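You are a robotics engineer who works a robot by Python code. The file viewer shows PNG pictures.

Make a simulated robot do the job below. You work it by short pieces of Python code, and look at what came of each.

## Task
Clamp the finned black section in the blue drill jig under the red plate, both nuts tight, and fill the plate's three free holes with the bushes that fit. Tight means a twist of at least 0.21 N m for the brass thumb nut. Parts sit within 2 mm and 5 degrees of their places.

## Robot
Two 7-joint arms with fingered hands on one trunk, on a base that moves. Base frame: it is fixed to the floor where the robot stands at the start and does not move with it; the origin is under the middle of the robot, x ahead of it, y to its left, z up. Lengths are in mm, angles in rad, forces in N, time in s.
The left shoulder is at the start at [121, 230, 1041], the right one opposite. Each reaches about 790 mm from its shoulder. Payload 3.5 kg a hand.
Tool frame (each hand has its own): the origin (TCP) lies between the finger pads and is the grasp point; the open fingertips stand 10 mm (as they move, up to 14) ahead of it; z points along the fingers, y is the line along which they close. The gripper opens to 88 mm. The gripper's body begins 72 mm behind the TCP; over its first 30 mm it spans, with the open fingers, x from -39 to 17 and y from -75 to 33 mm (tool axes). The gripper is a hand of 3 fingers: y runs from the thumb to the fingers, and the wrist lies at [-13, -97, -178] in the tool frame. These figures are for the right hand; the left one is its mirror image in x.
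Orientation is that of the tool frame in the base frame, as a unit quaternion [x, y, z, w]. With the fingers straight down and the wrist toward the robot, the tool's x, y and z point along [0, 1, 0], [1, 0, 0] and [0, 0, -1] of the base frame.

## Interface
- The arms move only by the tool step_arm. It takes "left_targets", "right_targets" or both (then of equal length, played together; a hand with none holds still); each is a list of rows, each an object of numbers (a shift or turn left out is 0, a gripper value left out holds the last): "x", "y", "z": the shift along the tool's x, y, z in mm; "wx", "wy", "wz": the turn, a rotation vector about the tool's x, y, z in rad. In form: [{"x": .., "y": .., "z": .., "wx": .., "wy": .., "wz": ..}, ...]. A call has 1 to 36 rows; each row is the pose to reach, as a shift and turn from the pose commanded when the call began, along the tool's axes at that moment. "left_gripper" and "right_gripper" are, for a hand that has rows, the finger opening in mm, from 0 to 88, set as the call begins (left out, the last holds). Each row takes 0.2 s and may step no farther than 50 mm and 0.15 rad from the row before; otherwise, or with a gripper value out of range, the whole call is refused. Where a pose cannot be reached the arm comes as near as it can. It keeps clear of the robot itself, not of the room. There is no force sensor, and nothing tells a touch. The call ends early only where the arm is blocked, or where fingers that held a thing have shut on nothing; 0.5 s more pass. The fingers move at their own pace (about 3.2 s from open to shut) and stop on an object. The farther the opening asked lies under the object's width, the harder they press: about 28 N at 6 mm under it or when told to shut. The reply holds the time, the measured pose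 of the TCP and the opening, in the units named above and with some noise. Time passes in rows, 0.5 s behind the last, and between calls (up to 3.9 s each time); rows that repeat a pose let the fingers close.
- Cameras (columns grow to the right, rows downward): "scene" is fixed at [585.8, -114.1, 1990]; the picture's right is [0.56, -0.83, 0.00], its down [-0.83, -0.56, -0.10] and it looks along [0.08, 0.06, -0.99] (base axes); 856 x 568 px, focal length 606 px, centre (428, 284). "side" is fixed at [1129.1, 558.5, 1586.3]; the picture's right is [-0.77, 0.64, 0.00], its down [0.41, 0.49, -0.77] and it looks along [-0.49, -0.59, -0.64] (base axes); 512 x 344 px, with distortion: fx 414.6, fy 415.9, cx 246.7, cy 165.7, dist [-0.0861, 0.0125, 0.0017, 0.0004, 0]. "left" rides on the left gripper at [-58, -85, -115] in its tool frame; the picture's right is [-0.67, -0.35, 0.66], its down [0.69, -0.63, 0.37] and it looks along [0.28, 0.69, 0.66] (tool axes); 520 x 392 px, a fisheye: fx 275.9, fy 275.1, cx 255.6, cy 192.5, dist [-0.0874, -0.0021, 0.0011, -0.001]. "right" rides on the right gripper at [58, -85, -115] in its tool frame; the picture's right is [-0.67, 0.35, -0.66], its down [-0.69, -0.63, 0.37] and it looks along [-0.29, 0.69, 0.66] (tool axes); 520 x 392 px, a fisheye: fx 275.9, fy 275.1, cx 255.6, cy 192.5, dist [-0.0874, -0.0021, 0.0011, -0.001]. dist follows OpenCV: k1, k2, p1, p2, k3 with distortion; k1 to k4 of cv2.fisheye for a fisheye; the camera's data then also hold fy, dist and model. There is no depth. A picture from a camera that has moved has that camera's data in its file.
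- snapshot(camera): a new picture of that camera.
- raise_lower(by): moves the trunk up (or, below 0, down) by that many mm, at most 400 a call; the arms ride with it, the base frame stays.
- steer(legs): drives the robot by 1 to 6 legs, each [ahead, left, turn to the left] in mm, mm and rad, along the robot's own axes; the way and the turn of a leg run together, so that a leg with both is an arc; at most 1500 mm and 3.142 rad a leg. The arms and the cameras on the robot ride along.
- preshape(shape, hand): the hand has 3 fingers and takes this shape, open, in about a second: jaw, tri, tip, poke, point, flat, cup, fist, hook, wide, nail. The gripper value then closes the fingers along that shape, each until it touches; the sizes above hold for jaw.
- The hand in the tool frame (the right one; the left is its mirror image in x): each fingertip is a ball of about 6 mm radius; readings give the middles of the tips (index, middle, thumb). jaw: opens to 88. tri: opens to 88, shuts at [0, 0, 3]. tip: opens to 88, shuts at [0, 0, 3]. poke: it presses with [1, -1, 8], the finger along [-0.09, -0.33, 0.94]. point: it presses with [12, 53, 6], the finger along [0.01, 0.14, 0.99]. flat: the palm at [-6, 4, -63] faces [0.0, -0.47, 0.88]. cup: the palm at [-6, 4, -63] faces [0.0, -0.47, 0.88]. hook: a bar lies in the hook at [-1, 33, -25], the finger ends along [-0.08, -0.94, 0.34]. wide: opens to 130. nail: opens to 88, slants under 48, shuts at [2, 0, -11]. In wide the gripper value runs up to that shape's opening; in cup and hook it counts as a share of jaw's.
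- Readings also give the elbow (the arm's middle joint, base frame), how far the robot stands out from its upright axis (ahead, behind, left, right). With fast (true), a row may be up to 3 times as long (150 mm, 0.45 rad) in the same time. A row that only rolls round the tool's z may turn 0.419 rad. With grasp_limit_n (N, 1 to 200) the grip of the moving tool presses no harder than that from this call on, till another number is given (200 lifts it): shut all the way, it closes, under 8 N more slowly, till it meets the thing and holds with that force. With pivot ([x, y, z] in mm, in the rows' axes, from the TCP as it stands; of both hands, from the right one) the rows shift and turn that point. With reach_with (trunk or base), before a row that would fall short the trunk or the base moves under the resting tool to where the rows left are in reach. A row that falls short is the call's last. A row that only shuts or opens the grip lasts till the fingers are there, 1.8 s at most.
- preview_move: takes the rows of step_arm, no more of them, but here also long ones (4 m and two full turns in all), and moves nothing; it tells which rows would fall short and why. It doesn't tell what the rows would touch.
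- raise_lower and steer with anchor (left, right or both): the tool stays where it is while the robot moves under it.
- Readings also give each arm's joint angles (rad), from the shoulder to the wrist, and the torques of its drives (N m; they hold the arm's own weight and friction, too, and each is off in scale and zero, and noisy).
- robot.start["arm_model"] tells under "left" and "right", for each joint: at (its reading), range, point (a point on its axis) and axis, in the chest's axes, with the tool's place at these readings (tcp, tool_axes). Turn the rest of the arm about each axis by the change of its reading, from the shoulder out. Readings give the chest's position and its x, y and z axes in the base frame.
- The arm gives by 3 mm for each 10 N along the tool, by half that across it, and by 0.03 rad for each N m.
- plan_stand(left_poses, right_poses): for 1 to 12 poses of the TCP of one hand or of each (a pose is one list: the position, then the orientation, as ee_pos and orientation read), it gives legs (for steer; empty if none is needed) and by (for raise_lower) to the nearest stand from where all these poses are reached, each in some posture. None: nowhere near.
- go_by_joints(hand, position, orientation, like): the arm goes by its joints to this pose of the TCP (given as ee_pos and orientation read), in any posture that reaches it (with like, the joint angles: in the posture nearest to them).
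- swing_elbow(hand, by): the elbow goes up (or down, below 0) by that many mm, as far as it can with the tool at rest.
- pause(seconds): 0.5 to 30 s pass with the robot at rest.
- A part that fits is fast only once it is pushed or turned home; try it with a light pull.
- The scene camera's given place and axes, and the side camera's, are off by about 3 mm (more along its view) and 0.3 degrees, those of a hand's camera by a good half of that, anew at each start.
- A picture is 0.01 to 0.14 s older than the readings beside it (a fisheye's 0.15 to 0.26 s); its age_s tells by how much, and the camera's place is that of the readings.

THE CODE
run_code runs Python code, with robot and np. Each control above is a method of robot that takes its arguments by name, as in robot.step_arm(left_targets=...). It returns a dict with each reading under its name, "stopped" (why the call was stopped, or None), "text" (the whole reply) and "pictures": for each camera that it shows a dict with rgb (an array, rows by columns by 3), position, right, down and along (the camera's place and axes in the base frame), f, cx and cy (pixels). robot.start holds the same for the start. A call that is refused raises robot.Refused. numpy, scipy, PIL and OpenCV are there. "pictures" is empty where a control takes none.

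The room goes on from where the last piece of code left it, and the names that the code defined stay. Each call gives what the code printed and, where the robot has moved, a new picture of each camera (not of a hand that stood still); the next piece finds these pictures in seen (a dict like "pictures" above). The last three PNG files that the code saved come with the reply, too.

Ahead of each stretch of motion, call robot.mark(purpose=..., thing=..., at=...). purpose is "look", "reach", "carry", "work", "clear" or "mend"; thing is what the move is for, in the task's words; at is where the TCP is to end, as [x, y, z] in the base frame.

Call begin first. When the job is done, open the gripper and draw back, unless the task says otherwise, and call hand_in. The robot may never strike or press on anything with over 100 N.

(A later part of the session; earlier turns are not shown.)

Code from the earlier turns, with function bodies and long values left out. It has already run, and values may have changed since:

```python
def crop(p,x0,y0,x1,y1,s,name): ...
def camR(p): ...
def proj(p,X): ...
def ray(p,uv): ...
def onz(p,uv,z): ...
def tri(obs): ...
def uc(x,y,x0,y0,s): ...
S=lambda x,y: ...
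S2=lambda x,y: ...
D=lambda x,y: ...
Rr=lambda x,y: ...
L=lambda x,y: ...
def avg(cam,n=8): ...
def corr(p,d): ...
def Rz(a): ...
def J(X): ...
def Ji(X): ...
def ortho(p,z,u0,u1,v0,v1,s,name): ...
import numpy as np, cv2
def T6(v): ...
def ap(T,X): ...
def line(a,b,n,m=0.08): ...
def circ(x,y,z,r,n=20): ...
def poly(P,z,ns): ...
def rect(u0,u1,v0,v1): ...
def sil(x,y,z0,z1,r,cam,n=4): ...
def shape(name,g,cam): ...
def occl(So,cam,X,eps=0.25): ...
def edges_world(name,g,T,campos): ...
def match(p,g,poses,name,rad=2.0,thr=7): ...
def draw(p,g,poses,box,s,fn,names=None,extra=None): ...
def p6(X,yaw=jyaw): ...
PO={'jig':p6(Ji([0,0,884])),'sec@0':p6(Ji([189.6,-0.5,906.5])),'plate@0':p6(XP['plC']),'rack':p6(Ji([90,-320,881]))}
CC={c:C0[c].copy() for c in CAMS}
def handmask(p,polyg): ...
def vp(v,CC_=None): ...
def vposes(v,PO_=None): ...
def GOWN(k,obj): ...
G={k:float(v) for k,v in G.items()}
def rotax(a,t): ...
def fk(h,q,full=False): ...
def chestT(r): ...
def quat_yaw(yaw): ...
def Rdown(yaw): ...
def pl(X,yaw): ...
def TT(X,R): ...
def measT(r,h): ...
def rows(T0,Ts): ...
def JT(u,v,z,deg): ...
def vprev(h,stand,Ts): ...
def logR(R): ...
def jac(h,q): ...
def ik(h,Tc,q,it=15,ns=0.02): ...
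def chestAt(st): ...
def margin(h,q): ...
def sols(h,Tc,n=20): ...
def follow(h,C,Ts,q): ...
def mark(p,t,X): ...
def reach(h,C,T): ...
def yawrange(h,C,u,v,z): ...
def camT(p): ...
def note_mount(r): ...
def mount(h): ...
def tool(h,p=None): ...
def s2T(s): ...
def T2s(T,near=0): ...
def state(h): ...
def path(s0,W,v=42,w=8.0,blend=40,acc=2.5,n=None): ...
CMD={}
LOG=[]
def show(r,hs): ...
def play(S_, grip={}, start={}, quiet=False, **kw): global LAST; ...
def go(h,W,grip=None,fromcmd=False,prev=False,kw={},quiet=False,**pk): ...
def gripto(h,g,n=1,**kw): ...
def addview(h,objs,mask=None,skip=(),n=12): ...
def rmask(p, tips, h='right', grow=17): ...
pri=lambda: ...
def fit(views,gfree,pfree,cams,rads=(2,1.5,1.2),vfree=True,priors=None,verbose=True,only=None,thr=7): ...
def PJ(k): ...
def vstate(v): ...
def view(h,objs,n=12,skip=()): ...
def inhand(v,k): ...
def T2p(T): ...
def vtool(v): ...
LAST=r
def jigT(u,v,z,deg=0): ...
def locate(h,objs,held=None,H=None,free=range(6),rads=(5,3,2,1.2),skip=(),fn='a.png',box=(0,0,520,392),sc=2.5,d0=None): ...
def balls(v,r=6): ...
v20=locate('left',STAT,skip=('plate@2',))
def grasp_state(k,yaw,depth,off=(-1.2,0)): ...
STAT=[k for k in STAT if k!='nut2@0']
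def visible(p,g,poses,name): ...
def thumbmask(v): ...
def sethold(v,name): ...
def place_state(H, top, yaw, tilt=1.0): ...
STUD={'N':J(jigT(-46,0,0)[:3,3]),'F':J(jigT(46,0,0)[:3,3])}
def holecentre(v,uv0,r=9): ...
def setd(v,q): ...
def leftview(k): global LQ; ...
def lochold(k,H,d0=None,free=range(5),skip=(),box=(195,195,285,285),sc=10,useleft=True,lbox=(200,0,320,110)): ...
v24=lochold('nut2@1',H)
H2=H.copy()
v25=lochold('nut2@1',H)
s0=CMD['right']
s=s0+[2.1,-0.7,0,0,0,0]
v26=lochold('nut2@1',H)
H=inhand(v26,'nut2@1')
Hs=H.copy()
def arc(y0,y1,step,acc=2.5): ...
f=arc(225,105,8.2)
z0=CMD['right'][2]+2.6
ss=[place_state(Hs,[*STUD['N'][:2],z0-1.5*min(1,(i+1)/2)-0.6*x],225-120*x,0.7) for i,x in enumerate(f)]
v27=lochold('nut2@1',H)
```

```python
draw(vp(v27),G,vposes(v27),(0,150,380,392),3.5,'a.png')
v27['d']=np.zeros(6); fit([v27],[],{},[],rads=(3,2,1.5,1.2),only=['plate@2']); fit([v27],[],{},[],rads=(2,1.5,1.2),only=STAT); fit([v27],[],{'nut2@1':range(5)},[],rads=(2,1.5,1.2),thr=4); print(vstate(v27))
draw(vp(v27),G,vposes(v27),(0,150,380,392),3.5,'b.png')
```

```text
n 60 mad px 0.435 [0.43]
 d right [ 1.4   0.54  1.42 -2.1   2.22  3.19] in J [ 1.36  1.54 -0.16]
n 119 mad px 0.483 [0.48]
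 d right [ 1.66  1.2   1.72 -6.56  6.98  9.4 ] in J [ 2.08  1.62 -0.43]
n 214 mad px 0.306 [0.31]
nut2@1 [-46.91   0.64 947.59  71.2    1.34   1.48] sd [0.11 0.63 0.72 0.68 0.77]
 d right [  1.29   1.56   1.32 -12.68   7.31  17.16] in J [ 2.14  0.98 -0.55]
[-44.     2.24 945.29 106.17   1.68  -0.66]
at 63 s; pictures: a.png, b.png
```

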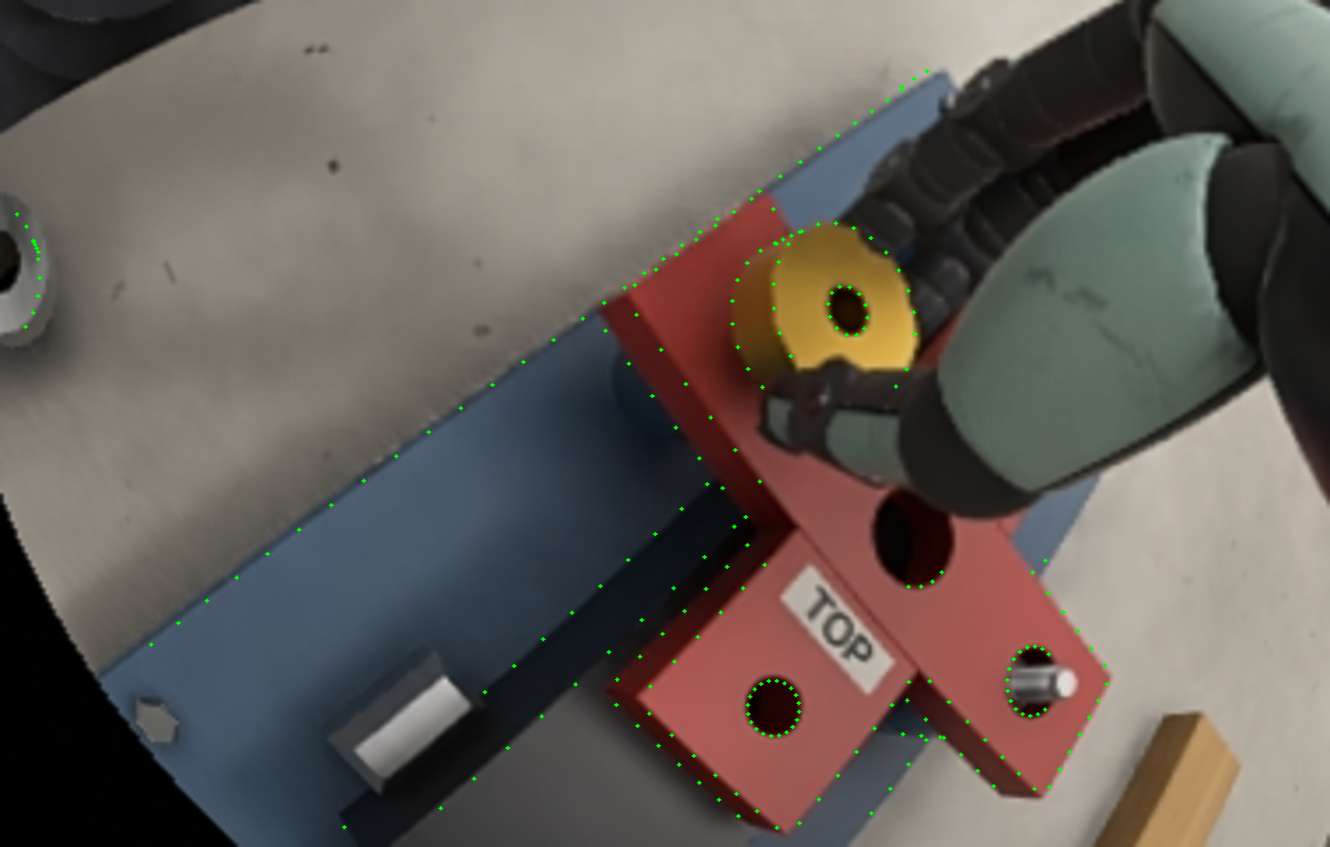

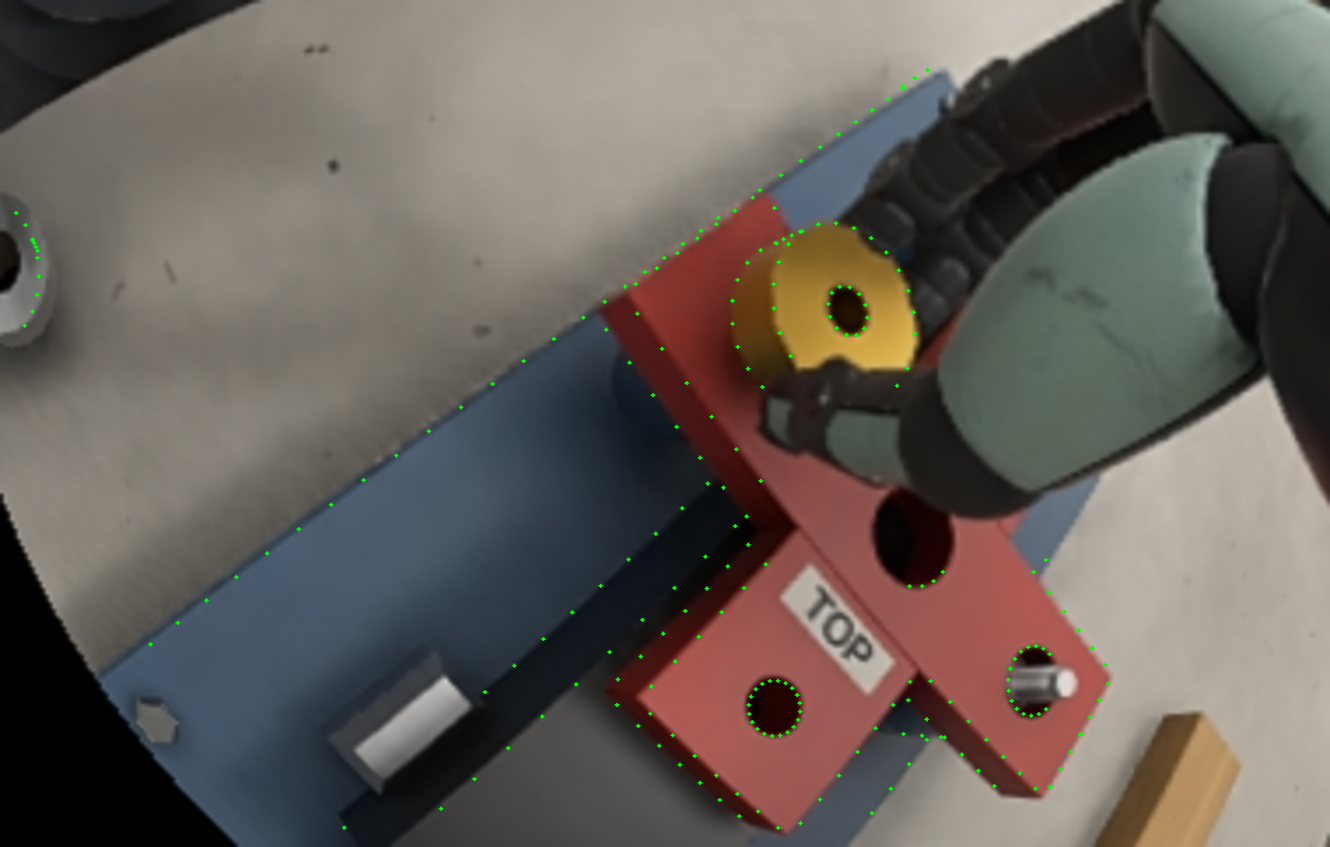

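```python
def twist(r):
    q=np.array(r['right_joint angles']); tau=np.array(r['right_joint torques']); T,Ps,As=fk('right',q,True)
    M=np.linalg.solve(As[4:],tau[4:]); rr=T[:3,3]-Ps[5]; w=np.linalg.solve(As[4:].T,rr/(rr@T[:3,2]))
    return float(M@rr/(rr@T[:3,2])),w
for l in LOG: print(l['time'],round(l['st']['right'][3]),round(twist(l)[0],2),twist(l)[1],l['right_joint torques'][4:])
f=arc(105,-20,8.2); z0=CMD['right'][2]+2.6
ss=[place_state(Hs,[*STUD['N'][:2],z0-1.3*x],105-125*x,0.7-0.5*x) for i,x in enumerate(f)]
play({'right':ss},{},{'right':CMD['right']}); print(twist(LAST))
H=inhand(v27,'nut2@1')
DSIG=np.array([1.5,1.5,1.5,5,5,5])
v28=lochold('nut2@1',H)
```

```text
10.0 0 -0.02 [ 0.14 -0.21  1.18] [-0.26, -0.06, 0.0]
11.7 0 0.01 [ 0.14 -0.21  1.18] [-0.32, 0.02, 0.05]
12.7 0 -0.02 [ 0.14 -0.22  1.19] [-0.42, 0.03, 0.04]
19.1 181 0.05 [-0.17  0.26  0.98] [0.34, 0.23, 0.05]
20.4 180 0.14 [-0.16  0.26  0.99] [0.28, 0.2, 0.13]
21.4 181 0.09 [-0.16  0.26  0.99] [0.33, 0.16, 0.1]
22.4 181 0.02 [-0.15  0.26  0.99] [0.28, 0.1, 0.04]
23.2 182 -0.07 [-0.15  0.26  0.99] [0.11, 0.33, -0.14]
24.7 181 0.0 [-0.15  0.26  0.99] [0.42, -0.03, 0.07]
29.4 35 0.05 [-0.25  0.15  1.25] [0.2, 0.26, 0.05]
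32.9 35 0.03 [-0.25  0.16  1.25] [0.16, 0.18, 0.03]
33.9 35 0.06 [-0.25  0.16  1.25] [0.15, 0.17, 0.06]
35.6 35 0.05 [-0.25  0.16  1.25] [0.16, 0.2, 0.05]
36.7 35 0.04 [-0.25  0.16  1.25] [0.16, 0.2, 0.04]
39.4 35 0.01 [-0.25  0.15  1.25] [0.17, 0.13, 0.03]
40.3 35 0.05 [-0.25  0.15  1.25] [0.17, 0.2, 0.05]
42.1 35 0.07 [-0.25  0.15  1.25] [0.14, 0.2, 0.06]
43.6 35 0.03 [-0.25  0.15  1.25] [0.19, 0.2, 0.04]
45.9 35 0.04 [-0.25  0.16  1.25] [0.16, 0.25, 0.03]
47.4 35 0.11 [-0.22  0.16  1.21] [0.17, 0.25, 0.09]
49.5 35 0.04 [-0.22  0.16  1.21] [0.19, 0.09, 0.06]
56.2 225 0.02 [-0.16  0.31  0.93] [0.16, 0.05, 0.03]
57.0 225 0.01 [-0.15  0.31  0.93] [0.15, 0.09, 0.01]
58.1 225 0.04 [-0.15  0.31  0.93] [-0.08, 0.02, 0.02]
59.1 225 0.04 [-0.15  0.31  0.93] [0.51, 0.27, 0.04]
62.9 105 0.09 [-0.24  0.03  1.26] [0.68, -0.25, 0.21]
t 66.7 stopped None ["right joints allow a turn about the tool's z of: [0.175, -6.283]"]
right at [-48.45  -3.59 946.07 -20.17   0.13  -0.39] cmd [-47.69  -3.42 943.23 -20.    -0.34  -0.29] open 15.5 [[5.4, 17.8, 4.7], [-9.0, 12.5, 2.8], [-0.1, -16.9, 1.9]] 
  q [0.012, 0.044, -0.602, 2.215, 0.321, -2.471, 1.986] tau [2.21, -1.49, -0.2, 3.76, -0.07, -0.29, -0.11]
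(-0.06521695204041353, array([ 0.25, -0.36,  1.39]))
n 711 mad px 0.196 [0.2, 0.19]
nut2@1 [-47.14  -0.72 947.5  -54.76   0.17  -1.04] sd [0.15 0.13 0.18 0.48 0.56]
 d right [-0.27  0.93  0.52 -3.48 -0.81  7.55] in J [-0.5  -0.46 -0.87]
 d left [ 0.98 -0.01 -1.65 -4.29  1.31  1.05] in J [-1.57  1.    0.46]
vstate [-48.47  -4.15 945.53 -19.78  -0.13  -0.34] cmd [-47.69  -3.42 943.23 -20.    -0.34  -0.29] inhand [ 3.68  0.1  -1.96] [-0.52 -0.56]
at 67 s; pictures: scene, right, side, a.png, b.png
```

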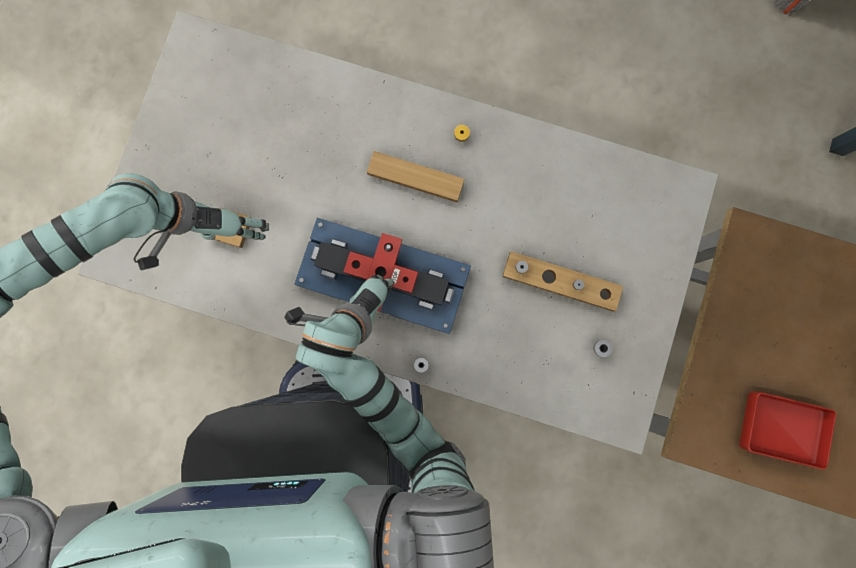

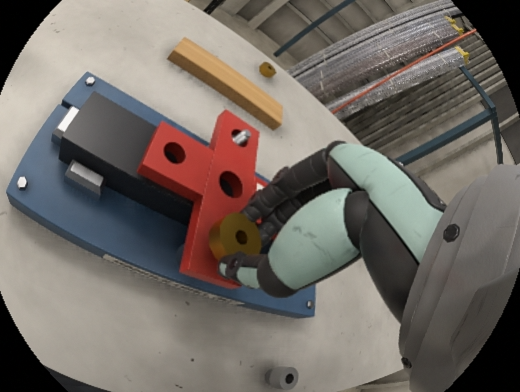

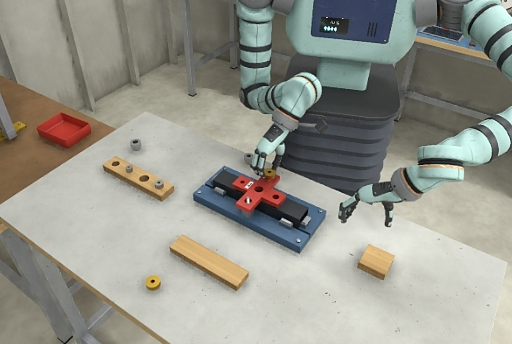

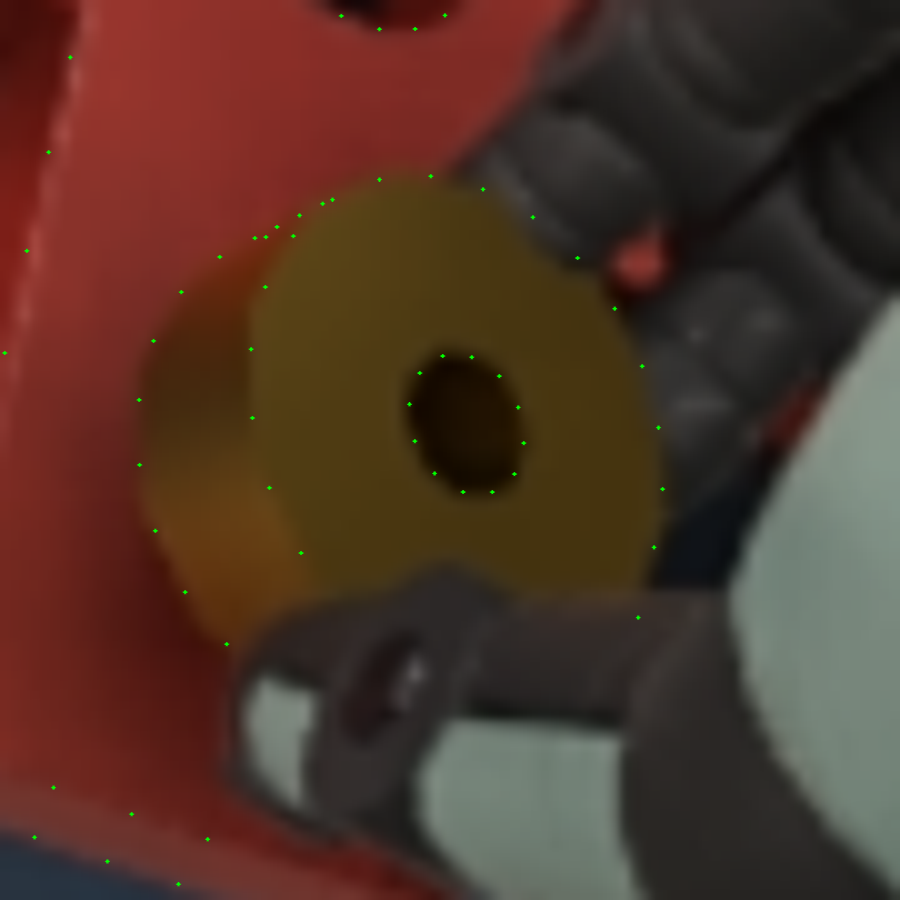

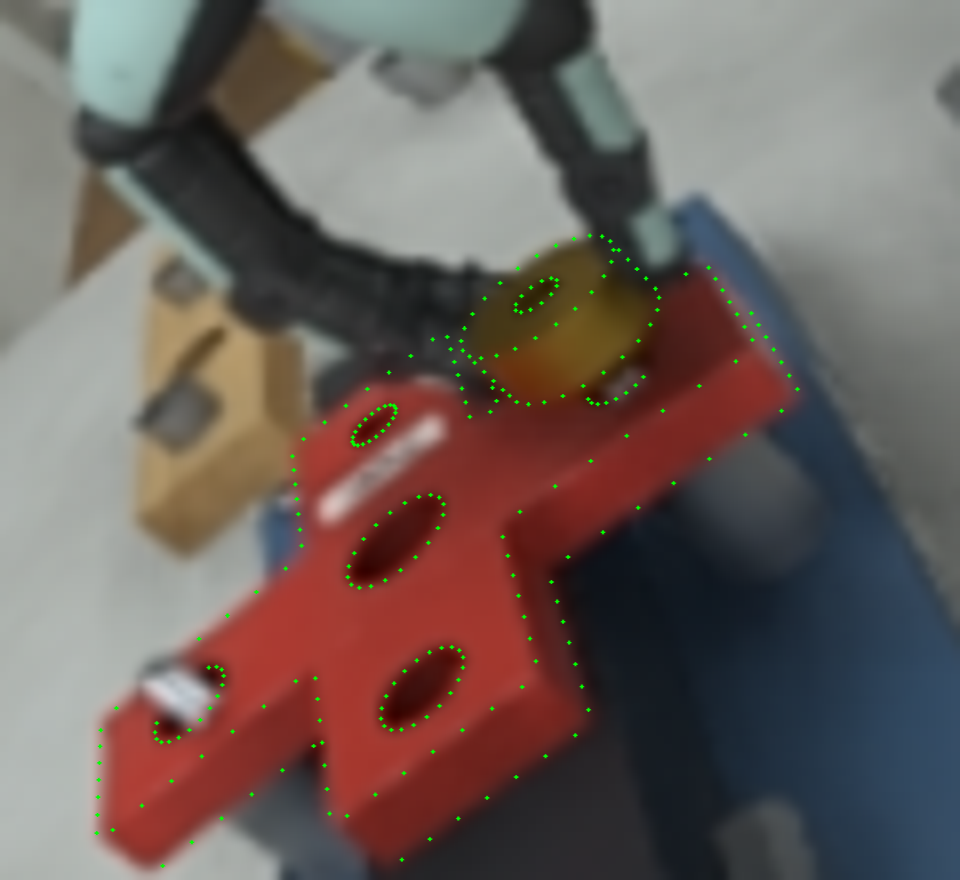

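```python
SN=STUD['N']; ztop=947.5
s0=CMD['right']; sc=np.r_[SN[:2],ztop-2.3,-20,0,0]
print(robot.preview_move(right_targets=rows(s2T(s0),[s2T(sc+[0,0,0,a,0,0]) for a in list(range(0,321,20))+list(range(300,19,-20))]))['text'])
def elb(r): return J(r['right_elbow'])
print(elb(LAST),LAST['chest position'])
C=chestT(LAST); Q,E=follow('right',C,[s2T(sc+[0,0,0,a,0,0]) for a in range(0,341,10)],np.array(LAST['right_joint angles']))
for a,q in list(zip(range(-20,321,10),Q))[::3]:
    Ps=J(ap(C,fk('right',q,True)[1])); print(a,q,Ps[3],Ps[5])
```

```text
every row is in reach
right fingertips at the last pose, as now bent (base frame): [[617.0, 26.0, 941.0], [616.0, 11.0, 942.0], [586.0, 11.0, 943.0]]
[-286.6 -195.1  982.3] [239.5, -79.9, 1285.0]
-20 [ 0.   -0.01 -0.57  2.19  0.25 -2.42  1.89] [-293.41 -180.08  983.11] [-142.84   20.67 1122.94]
10 [ 0.04  0.29 -0.6   2.32  0.5  -2.13  1.52] [-251.41 -260.21  991.72] [-140.67  -29.9  1122.93]
40 [ 0.15  0.66 -0.64  2.35  0.77 -1.71  1.15] [-183.93 -338.69 1040.69] [-113.5   -72.61 1122.92]
70 [ 0.29  0.9  -0.7   2.27  1.08 -1.28  0.58] [-133.94 -374.71 1098.82] [ -68.62  -96.01 1122.9 ]
100 [ 0.49  1.01 -0.83  2.12  1.56 -1.13 -0.12] [ -92.19 -370.83 1140.32] [ -18.06  -93.84 1122.89]
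130 [ 0.65  0.95 -0.92  1.93  2.   -1.36 -0.67] [ -61.79 -339.14 1151.51] [  24.64  -66.68 1122.89]
160 [ 0.81  0.85 -1.02  1.77  2.27 -1.71 -0.98] [ -36.11 -294.25 1157.69] [  48.05  -21.81 1122.9 ]
190 [ 0.98  0.75 -1.19  1.67  2.44 -1.99 -1.24] [ -14.23 -247.14 1175.6 ] [  45.9    28.76 1122.9 ]
220 [ 1.17  0.67 -1.43  1.65  2.5  -2.12 -1.53] [   2.28 -202.49 1207.68] [  18.75   71.48 1122.91]
250 [ 1.32  0.6  -1.62  1.73  2.42 -2.15 -1.85] [   8.8  -166.09 1237.74] [ -26.12   94.9  1122.92]
280 [ 1.4   0.56 -1.74  1.87  2.23 -2.17 -2.13] [   9.53 -147.76 1254.23] [ -76.69   92.74 1122.93]
310 [ 1.4   0.58 -1.79  2.05  1.94 -2.21 -2.41] [  10.55 -153.57 1255.58] [-119.4    65.59 1122.93]
at 67 s; pictures: scene, side
```

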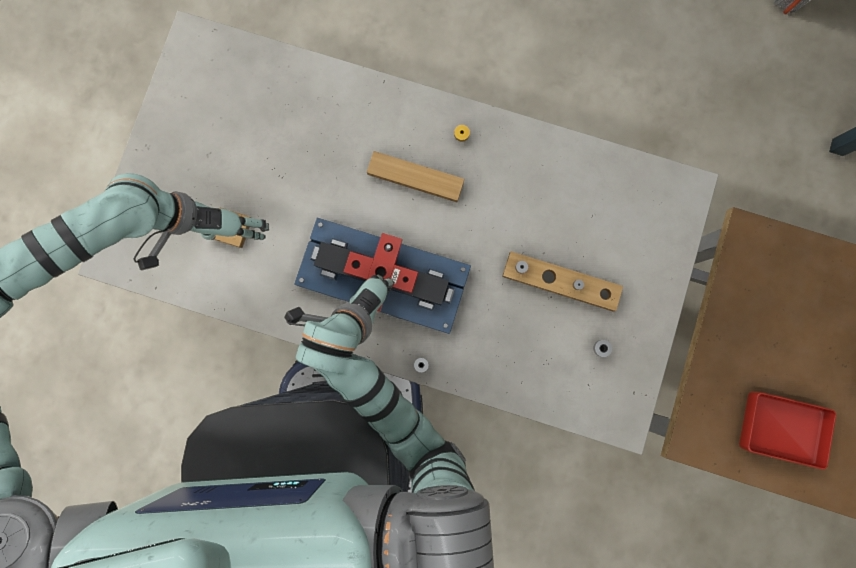

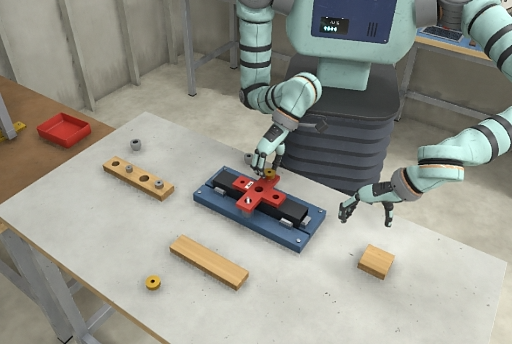

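```python
def windback(S_,ztop,y1,op=45,step=17,off=(0,0,0)):
    s0=CMD['right']; sc=np.r_[S_[:2],ztop-2.3,s0[3],0,0]+np.r_[off,0,0,0]
    su=s0.copy(); su[2]=(s0[2]+sc[2])/2
    ss=[su,su,su,(su+sc)/2,sc]+[sc+[0,0,0,(y1-s0[3])*x,0,0] for x in arc(s0[3],y1,step,3)]
    ss.append(ss[-1])
    return play({'right':ss},{'right':op},{'right':s0})
mark('work','brass thumb nut',Ji(SN+[0,0,58]))
windback(SN,947.5,280)
def locnut(k,S_,ztop,**kw):
    return lochold(k,np.linalg.inv(s2T(CMD['right']))@TT(Ji([*S_[:2],ztop]),np.eye(3)),**kw)
v29=locnut('nut2@1',SN,947.5); print(twist(LAST))
```

```text
t 72.1 stopped None ["right joints allow a turn about the tool's z of: [5.585, -1.047]"]
right at [-48.45  -2.66 947.84 280.29   0.27  -0.1 ] cmd [-47.41  -0.53 945.2  280.     0.     0.  ] open 44.6 [[4.6, 29.3, 3.1], [-8.8, 28.8, 1.7], [0.5, -29.2, 1.9]] 
  q [1.253, 0.583, -1.581, 1.895, 2.299, -2.443, -1.957] tau [10.94, 3.47, 4.96, 0.6, 0.07, -0.06, 0.08]
n 854 mad px 0.196 [0.17, 0.2]
nut2@1 [-46.89   0.44 948.58 -17.29  -1.07  -2.54] sd [0.09 0.21 0.21 0.63 0.79]
 d right [ -2.53  -1.29   0.49  18.63 -13.34 -15.27] in J [ 2.45  0.18 -1.51]
 d left [ 1.12 -1.24 -2.49 -1.55  1.27  1.42] in J [-2.63  0.46  1.37]
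vstate [-49.01  -1.5  946.68 278.73   0.17   0.14] cmd [-47.41  -0.53 945.2  280.     0.     0.  ] inhand [ 2.38 -1.61 -1.9 ] [-2.46 -1.63]
(0.06819528506704413, array([-0.01,  0.21,  1.02]))
at 72 s; pictures: scene, right, side, a.png, b.png
```

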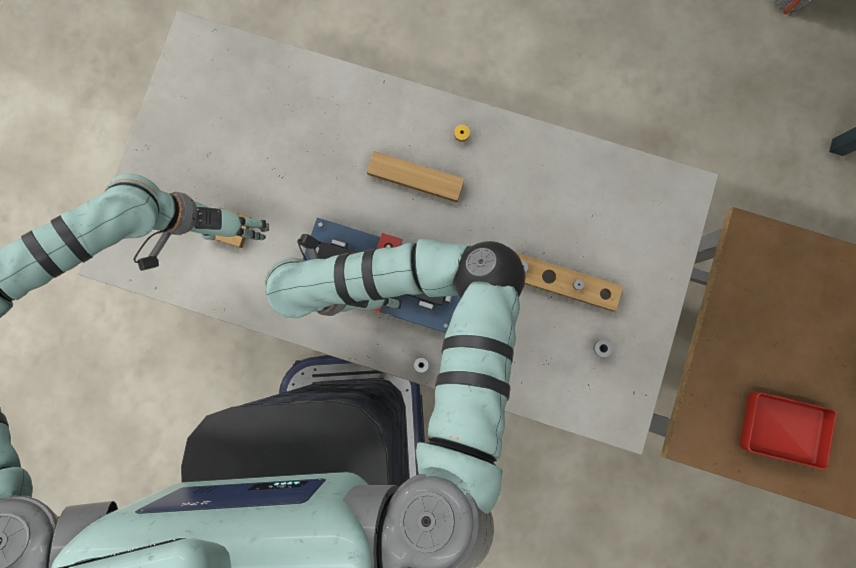

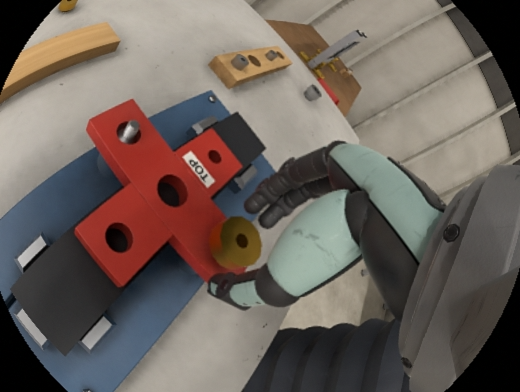

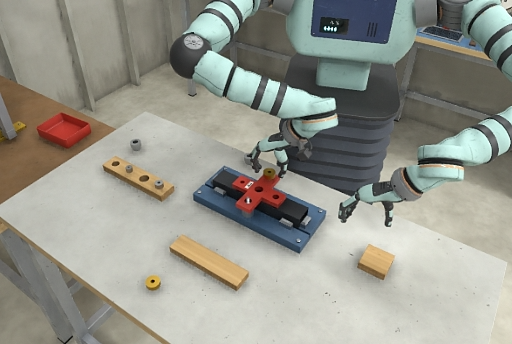

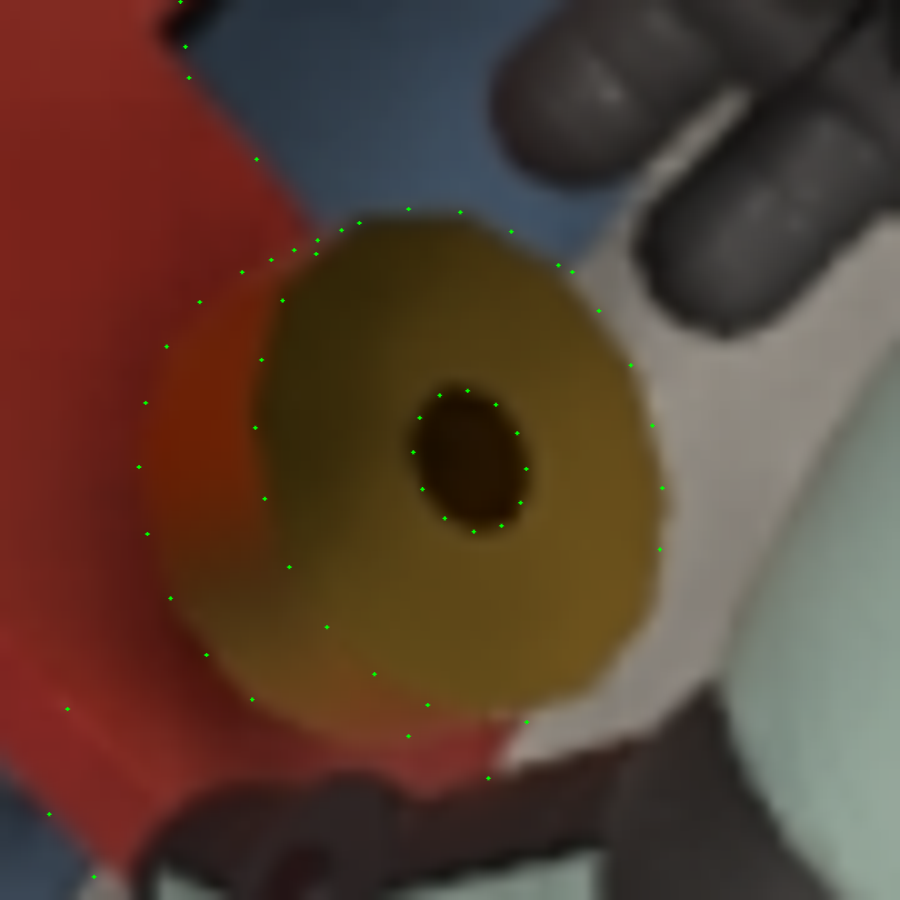

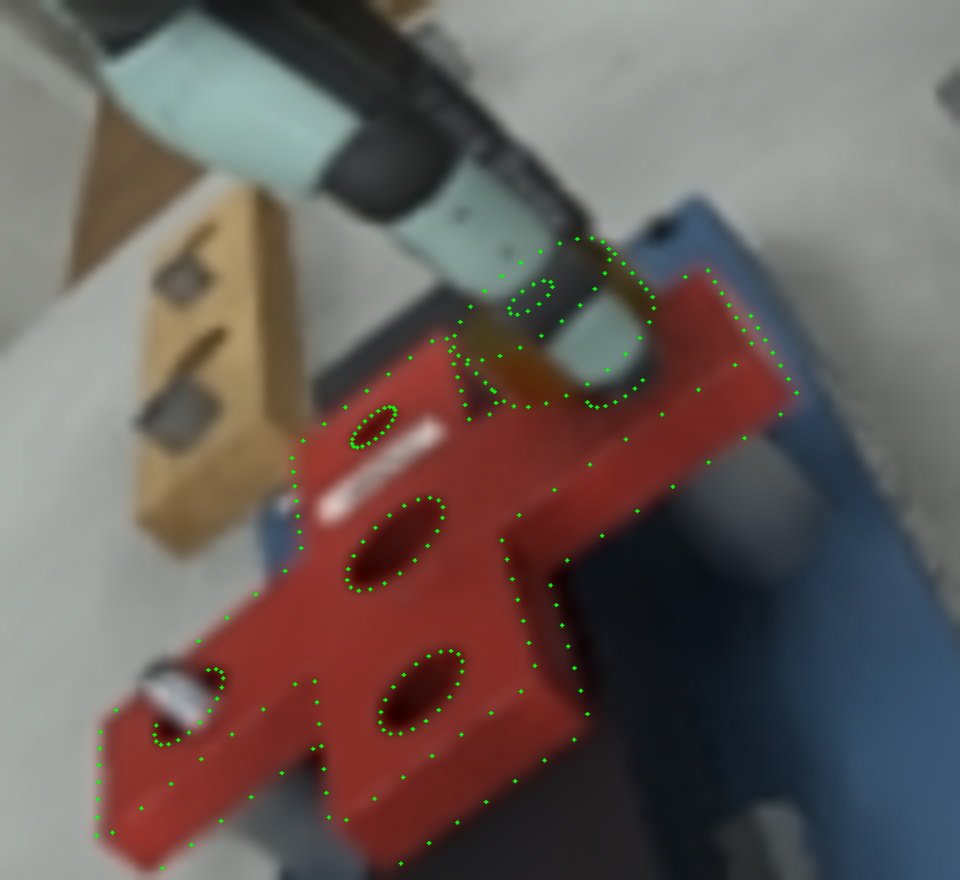

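```python
def nutz(k,S_,ztop,show_=True):
    v=view('right',STAT+[k]); sethold(v,k.split('@')[0]); PO[k]=p6(Ji([*S_[:2],ztop]))
    best=None
    for dy in (0,1.2,-1.2):
        T=camT(v['p']); c=vtool(dict(v,d=np.zeros(6)))[:3,3]; Tn=TT(c,Rz(np.radians(dy)))@TT(-c,np.eye(3))@T
        q=dict(v['p']); q['position']=Tn[:3,3]; q['right'],q['down'],q['along']=Tn[:3,:3].T
        setd(v,q); v['d']+=CC['right']
        fit([v],[],{},[],rads=(4,2.5,1.5),only=STAT,verbose=False)
        n=sum(len(match(vp(v),G,vposes(v),x.split('@')[0],1.0)[0]) for x in STAT)
        if best is None or n>best[0]: best=(n,v['d'].copy())
    v['d']=best[1]
    fit([v],[],{k:[2]},[],rads=(3,2,1.2),thr=4,verbose=False); z1=PO[k][2]
    if show_: draw(vp(v),G,vposes(v),(195,195,285,285),10,'a.png')
    vl=leftview(k); fit([vl],[],{k:[2]},[],rads=(1.5,1.2),thr=4,verbose=False); z2=PO[k][2]
    if show_: crop(vl['p'],200,0,320,110,8,'b.png')
    PO[k][2]=z1; v['left']=vl
    print('nut top: right cam %.2f left cam %.2f'%(z1,z2),'gap %.2f'%(z1-16-PO['plate@2'][2]),'vstate',vstate(v),'err',vstate(v)-CMD['right'],'twist %.2f'%twist(LAST)[0])
    return v
def drive(y1,dz,close=True,step=12,**kw):
    s0=CMD['right']; ss=([s0]*4 if close else [])+[s0+[0,0,-dz*x,(y1-s0[3])*x,0,0] for x in arc(s0[3],y1,step,3)]
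    return play({'right':ss},{'right':0 if close else None},{'right':s0},**kw)
v=nutz('nut2@1',SN,947.5,False)
s0=CMD['right']+[-0.8,-0.5,1.4,0,0,0]; s1=CMD['right'].copy()
ss=[s1]*4+[s1+[0,0,-1.3*x,-280*x,0,0] for x in arc(280,0,12,3)]
play({'right':ss},{'right':0},{'right':s0})
v30=nutz('nut2@1',SN,946.4)
```

```text
nut top: right cam 947.38 left cam 947.43 gap 3.88 vstate [-49.04  -1.48 946.69 278.73   0.17   0.12] err [-1.63 -0.95  1.49 -1.27  0.17  0.12] twist 0.07
t 78.5 stopped None ["right joints allow a turn about the tool's z of: [0.698, -5.934]"]
right at [-48.52  -2.12 943.42   0.21   0.26  -0.09] cmd [-47.41  -0.53 943.9    0.     0.     0.  ] open 19.2 [[5.2, 17.1, 2.7], [-10.3, 13.9, 3.1], [0.0, -17.2, 2.2]] 
  q [0.304, 0.548, -0.871, 2.311, 0.852, -2.428, 2.271] tau [6.28, 1.5, 3.23, 3.52, -0.72, -0.2, 0.14]
nut top: right cam 946.97 left cam 946.68 gap 3.47 vstate [-47.6   -2.15 944.02   2.29   0.49   0.45] err [-0.19 -1.61  0.12  2.29  0.49  0.45] twist 0.06
at 78 s; pictures: scene, right, side, a.png, b.png
```

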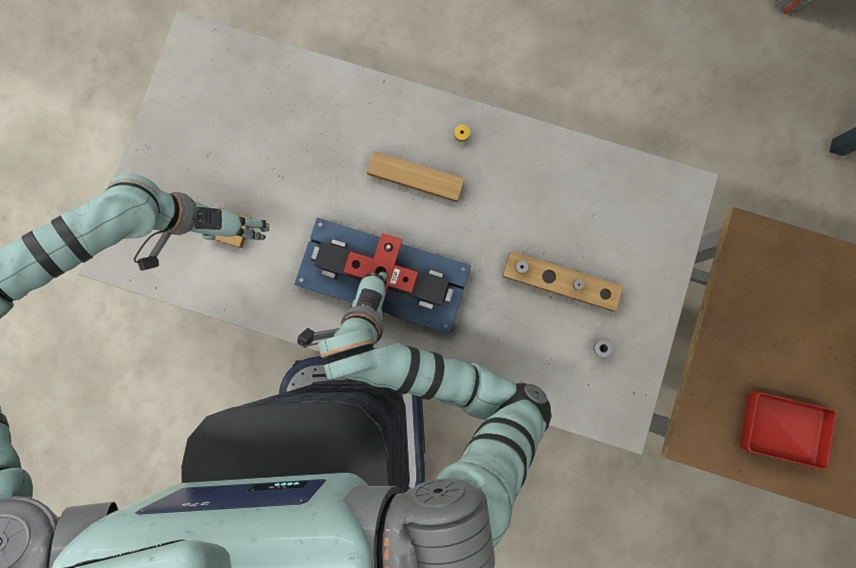

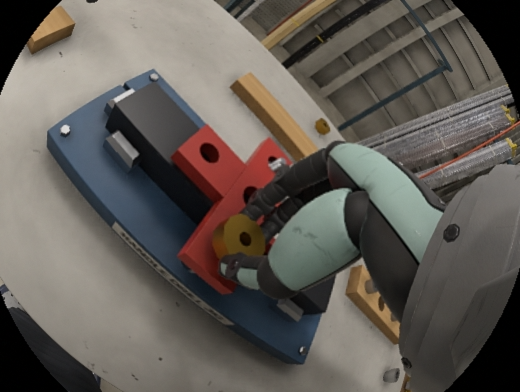

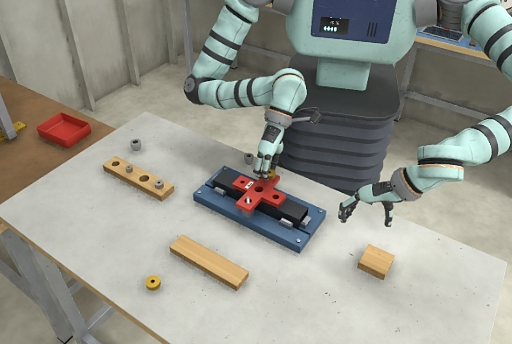

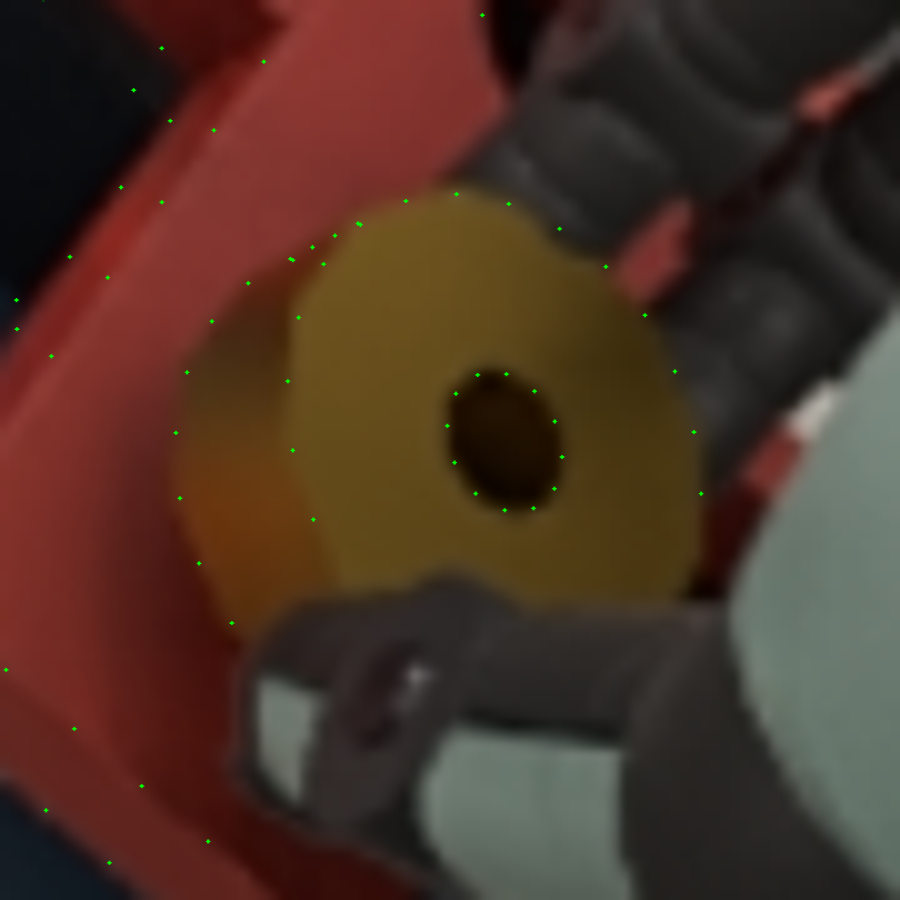

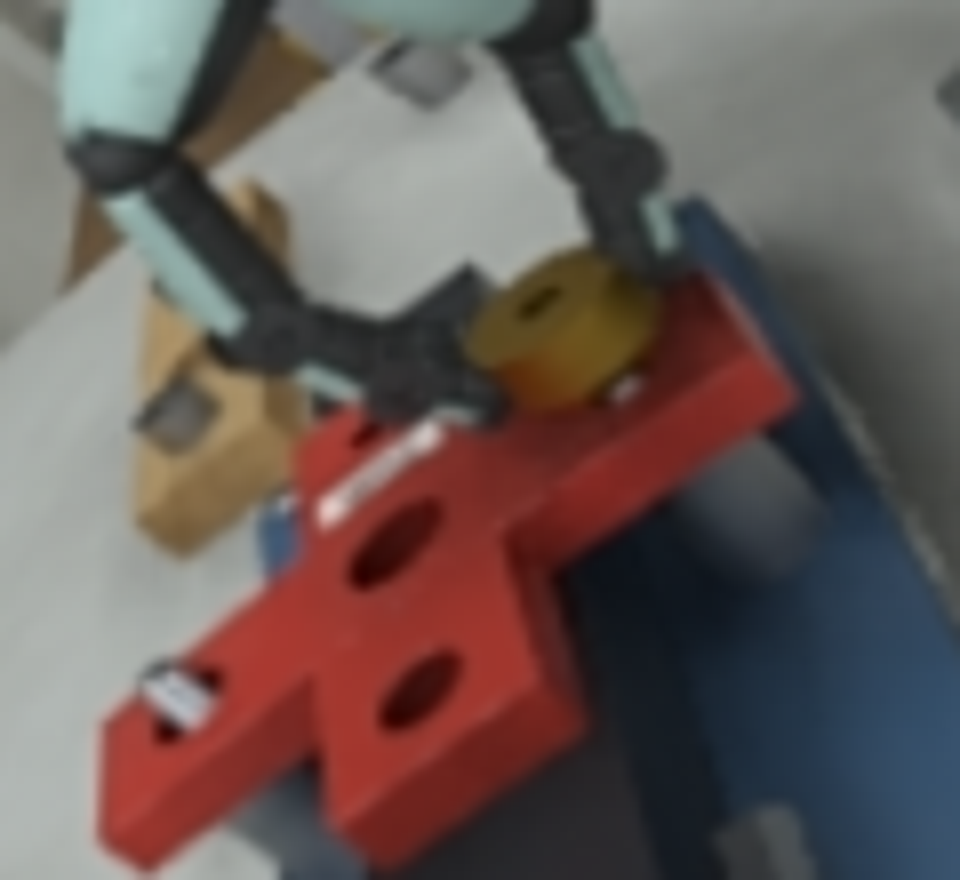

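```python
zt=946.6
for i in range(2):
    r=windback(SN,zt,280,op=43)
    if r['stopped']: break
    r=drive(0,1.0)
    if r['stopped']: break
    zt-=0.95
    v=nutz('nut2@1',SN,zt)
    if twist(r)[0]>0.2: break
```

```text
t 84.7 stopped None ["right joints allow a turn about the tool's z of: [5.585, -1.047]"]
right at [-47.33  -0.75 944.44 280.27  -0.03   0.06] cmd [-47.41  -0.53 944.3  280.     0.     0.  ] open 42.8 [[4.7, 27.0, 2.6], [-9.1, 27.7, 3.1], [0.7, -28.9, 2.2]] 
  q [1.311, 0.572, -1.646, 1.88, 2.26, -2.332, -2.032] tau [11.63, 3.57, 4.81, 0.75, 0.04, -0.01, 0.09]
t 92.2 stopped None ["right joints allow a turn about the tool's z of: [0.698, -1.745]"]
right at [-47.91  -5.01 942.3   -0.06  -0.05   0.34] cmd [-47.41  -0.53 943.3    0.     0.     0.  ] open 17.5 [[6.7, 16.1, 2.4], [-8.5, 10.6, 1.8], [3.4, -18.0, 2.0]] 
  q [0.372, 0.606, -0.932, 2.309, 0.929, -2.436, 2.374] tau [8.21, -1.44, 3.78, 4.16, -0.47, 1.04, 0.43]
nut top: right cam 946.03 left cam 945.61 gap 2.52 vstate [-47.44  -6.23 942.7    0.73   0.14   0.3 ] err [-0.03 -5.7  -0.6   0.73  0.14  0.3 ] twist 0.10
t 98.4 stopped None ["right joints allow a turn about the tool's z of: [2.967, -1.047]"]
right at [-47.11  -0.81 945.81 280.32   0.17   0.18] cmd [-47.41  -0.53 943.35 280.     0.     0.  ] open 42.9 [[5.1, 26.7, 2.9], [-8.7, 26.9, 2.8], [-0.2, -27.2, 3.4]] 
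  q [1.349, 0.571, -1.689, 1.881, 2.232, -2.244, -2.084] tau [10.92, 3.68, 4.93, 0.66, -0.08, -0.12, 0.05]
t 105.9 stopped None ["right joints allow a turn about the tool's z of: [0.698, -1.571]"]
right at [-47.84  -3.53 942.73  -0.19   0.28  -0.18] cmd [-47.41  -0.53 942.35   0.     0.     0.  ] open 17.7 [[7.8, 15.9, 3.2], [-10.0, 13.9, 2.7], [-3.5, -16.0, 2.3]] 
  q [0.436, 0.648, -1.007, 2.307, 0.96, -2.421, 2.461] tau [7.63, 0.97, 4.28, 2.8, -0.6, 0.1, 0.2]
nut top: right cam 945.09 left cam 944.91 gap 1.59 vstate [-47.71  -1.82 942.18   0.37   0.39   0.09] err [-0.3  -1.29 -0.17  0.37  0.39  0.09] twist 0.06
at 106 s; pictures: scene, side, a.png, b.png
```

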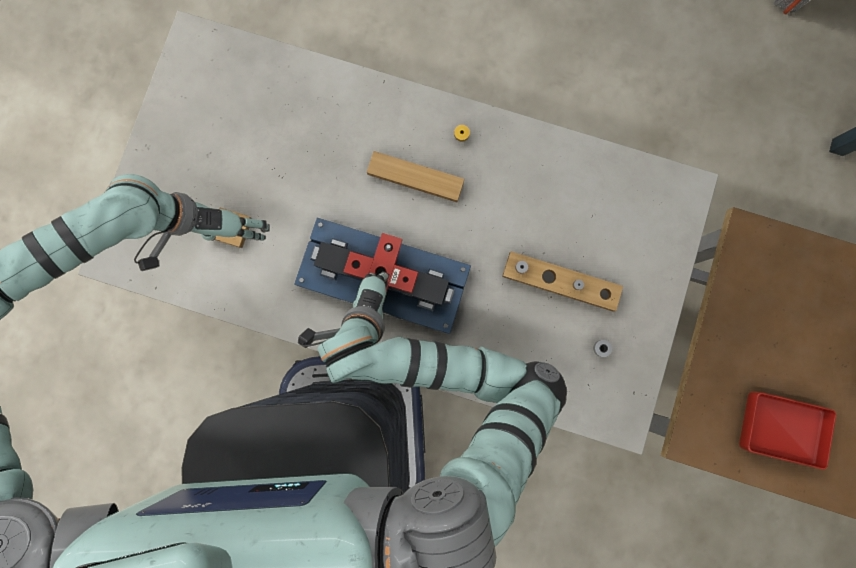

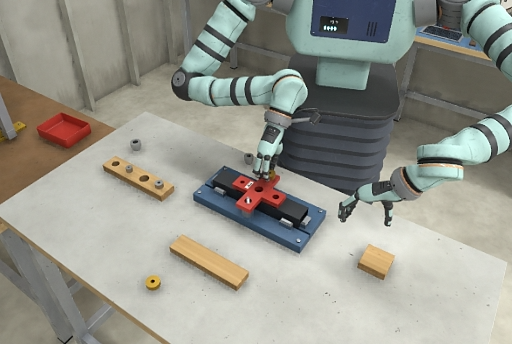

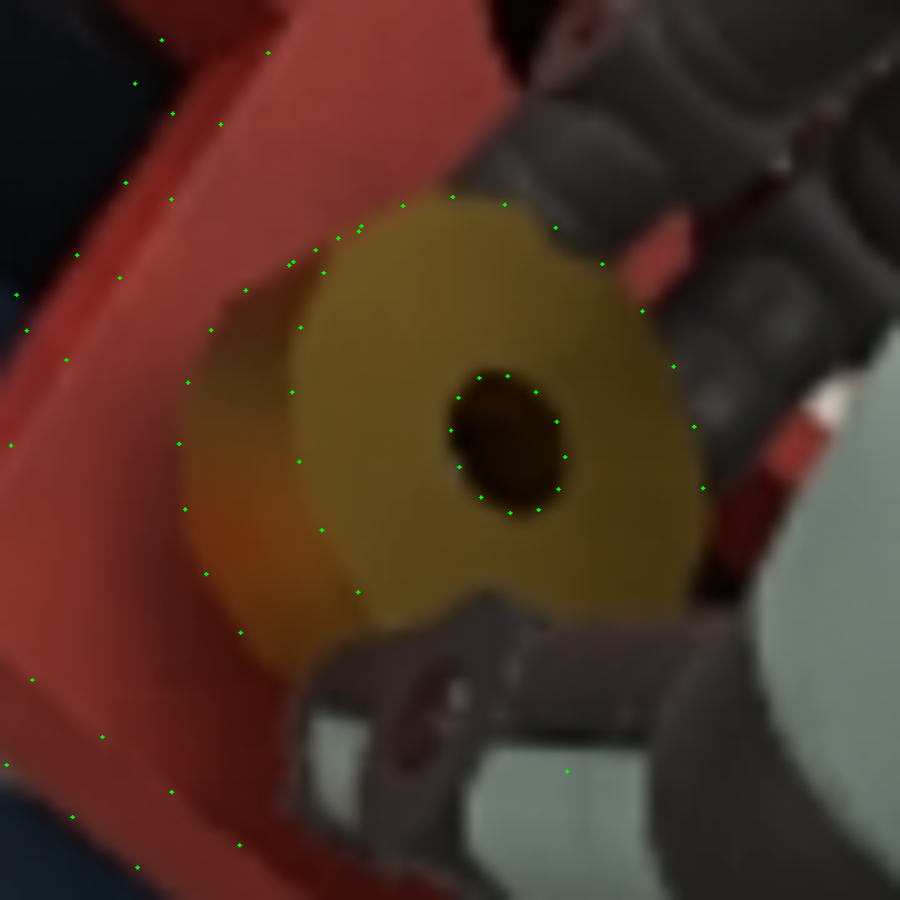

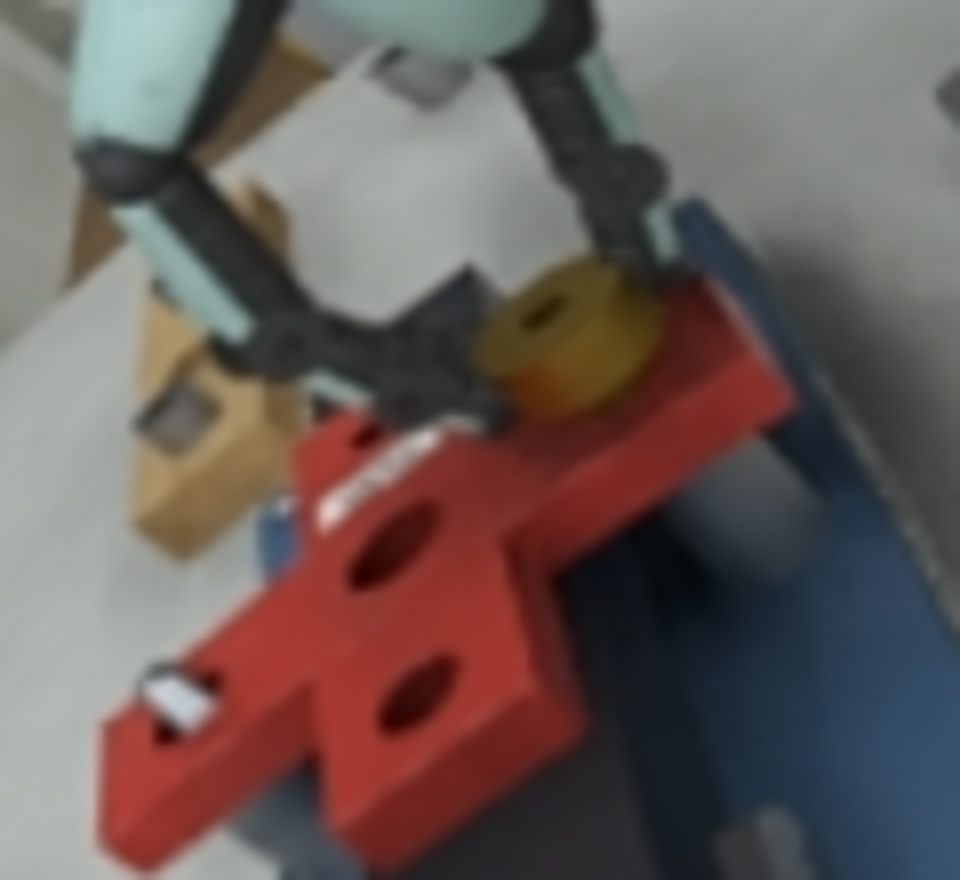

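```python
zt=945.0
r=windback(SN,zt,285,op=43)
r=drive(120,0.6); print('twist',twist(r)[0])
if twist(r)[0]<0.18 and not r['stopped']:
    r=drive(10,0.4,close=False,step=10); print('twist',twist(r)[0])
v=nutz('nut2@1',SN,zt-0.9)
```

```text
t 112.2 stopped None ["right joints allow a turn about the tool's z of: [3.142, -1.047]"]
right at [-47.12  -0.9  940.55 285.39   0.2    0.25] cmd [-47.41  -0.53 942.7  285.     0.     0.  ] open 43.1 [[5.2, 26.9, 4.2], [-10.0, 27.4, 2.7], [0.8, -29.0, 1.4]] 
  q [1.379, 0.567, -1.735, 1.908, 2.175, -2.203, -2.157] tau [11.07, 3.74, 4.76, 0.69, -0.05, -0.09, 0.07]
t 117.6 stopped None ["right joints allow a turn about the tool's z of: [0.175, -4.014]"]
right at [-44.51   1.23 941.01 119.91   0.47  -0.08] cmd [-47.41  -0.53 942.1  120.     0.     0.  ] open 15.7 [[-0.1, 16.1, 3.0], [-9.2, 9.2, 1.5], [-3.5, -15.4, 0.8]] 
  q [1.208, 1.124, -1.693, 2.004, 2.018, -0.616, -0.803] tau [7.6, 5.24, 1.59, 3.73, 0.77, -0.92, 0.4]
twist 0.18452760455651673
nut top: right cam 944.77 left cam 944.89 gap 1.27 vstate [-43.53   2.08 940.87 121.18   0.09  -0.38] err [ 3.88  2.62 -1.23  1.18  0.09 -0.38] twist 0.18
at 118 s; pictures: scene, right, side, a.png, b.png
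```

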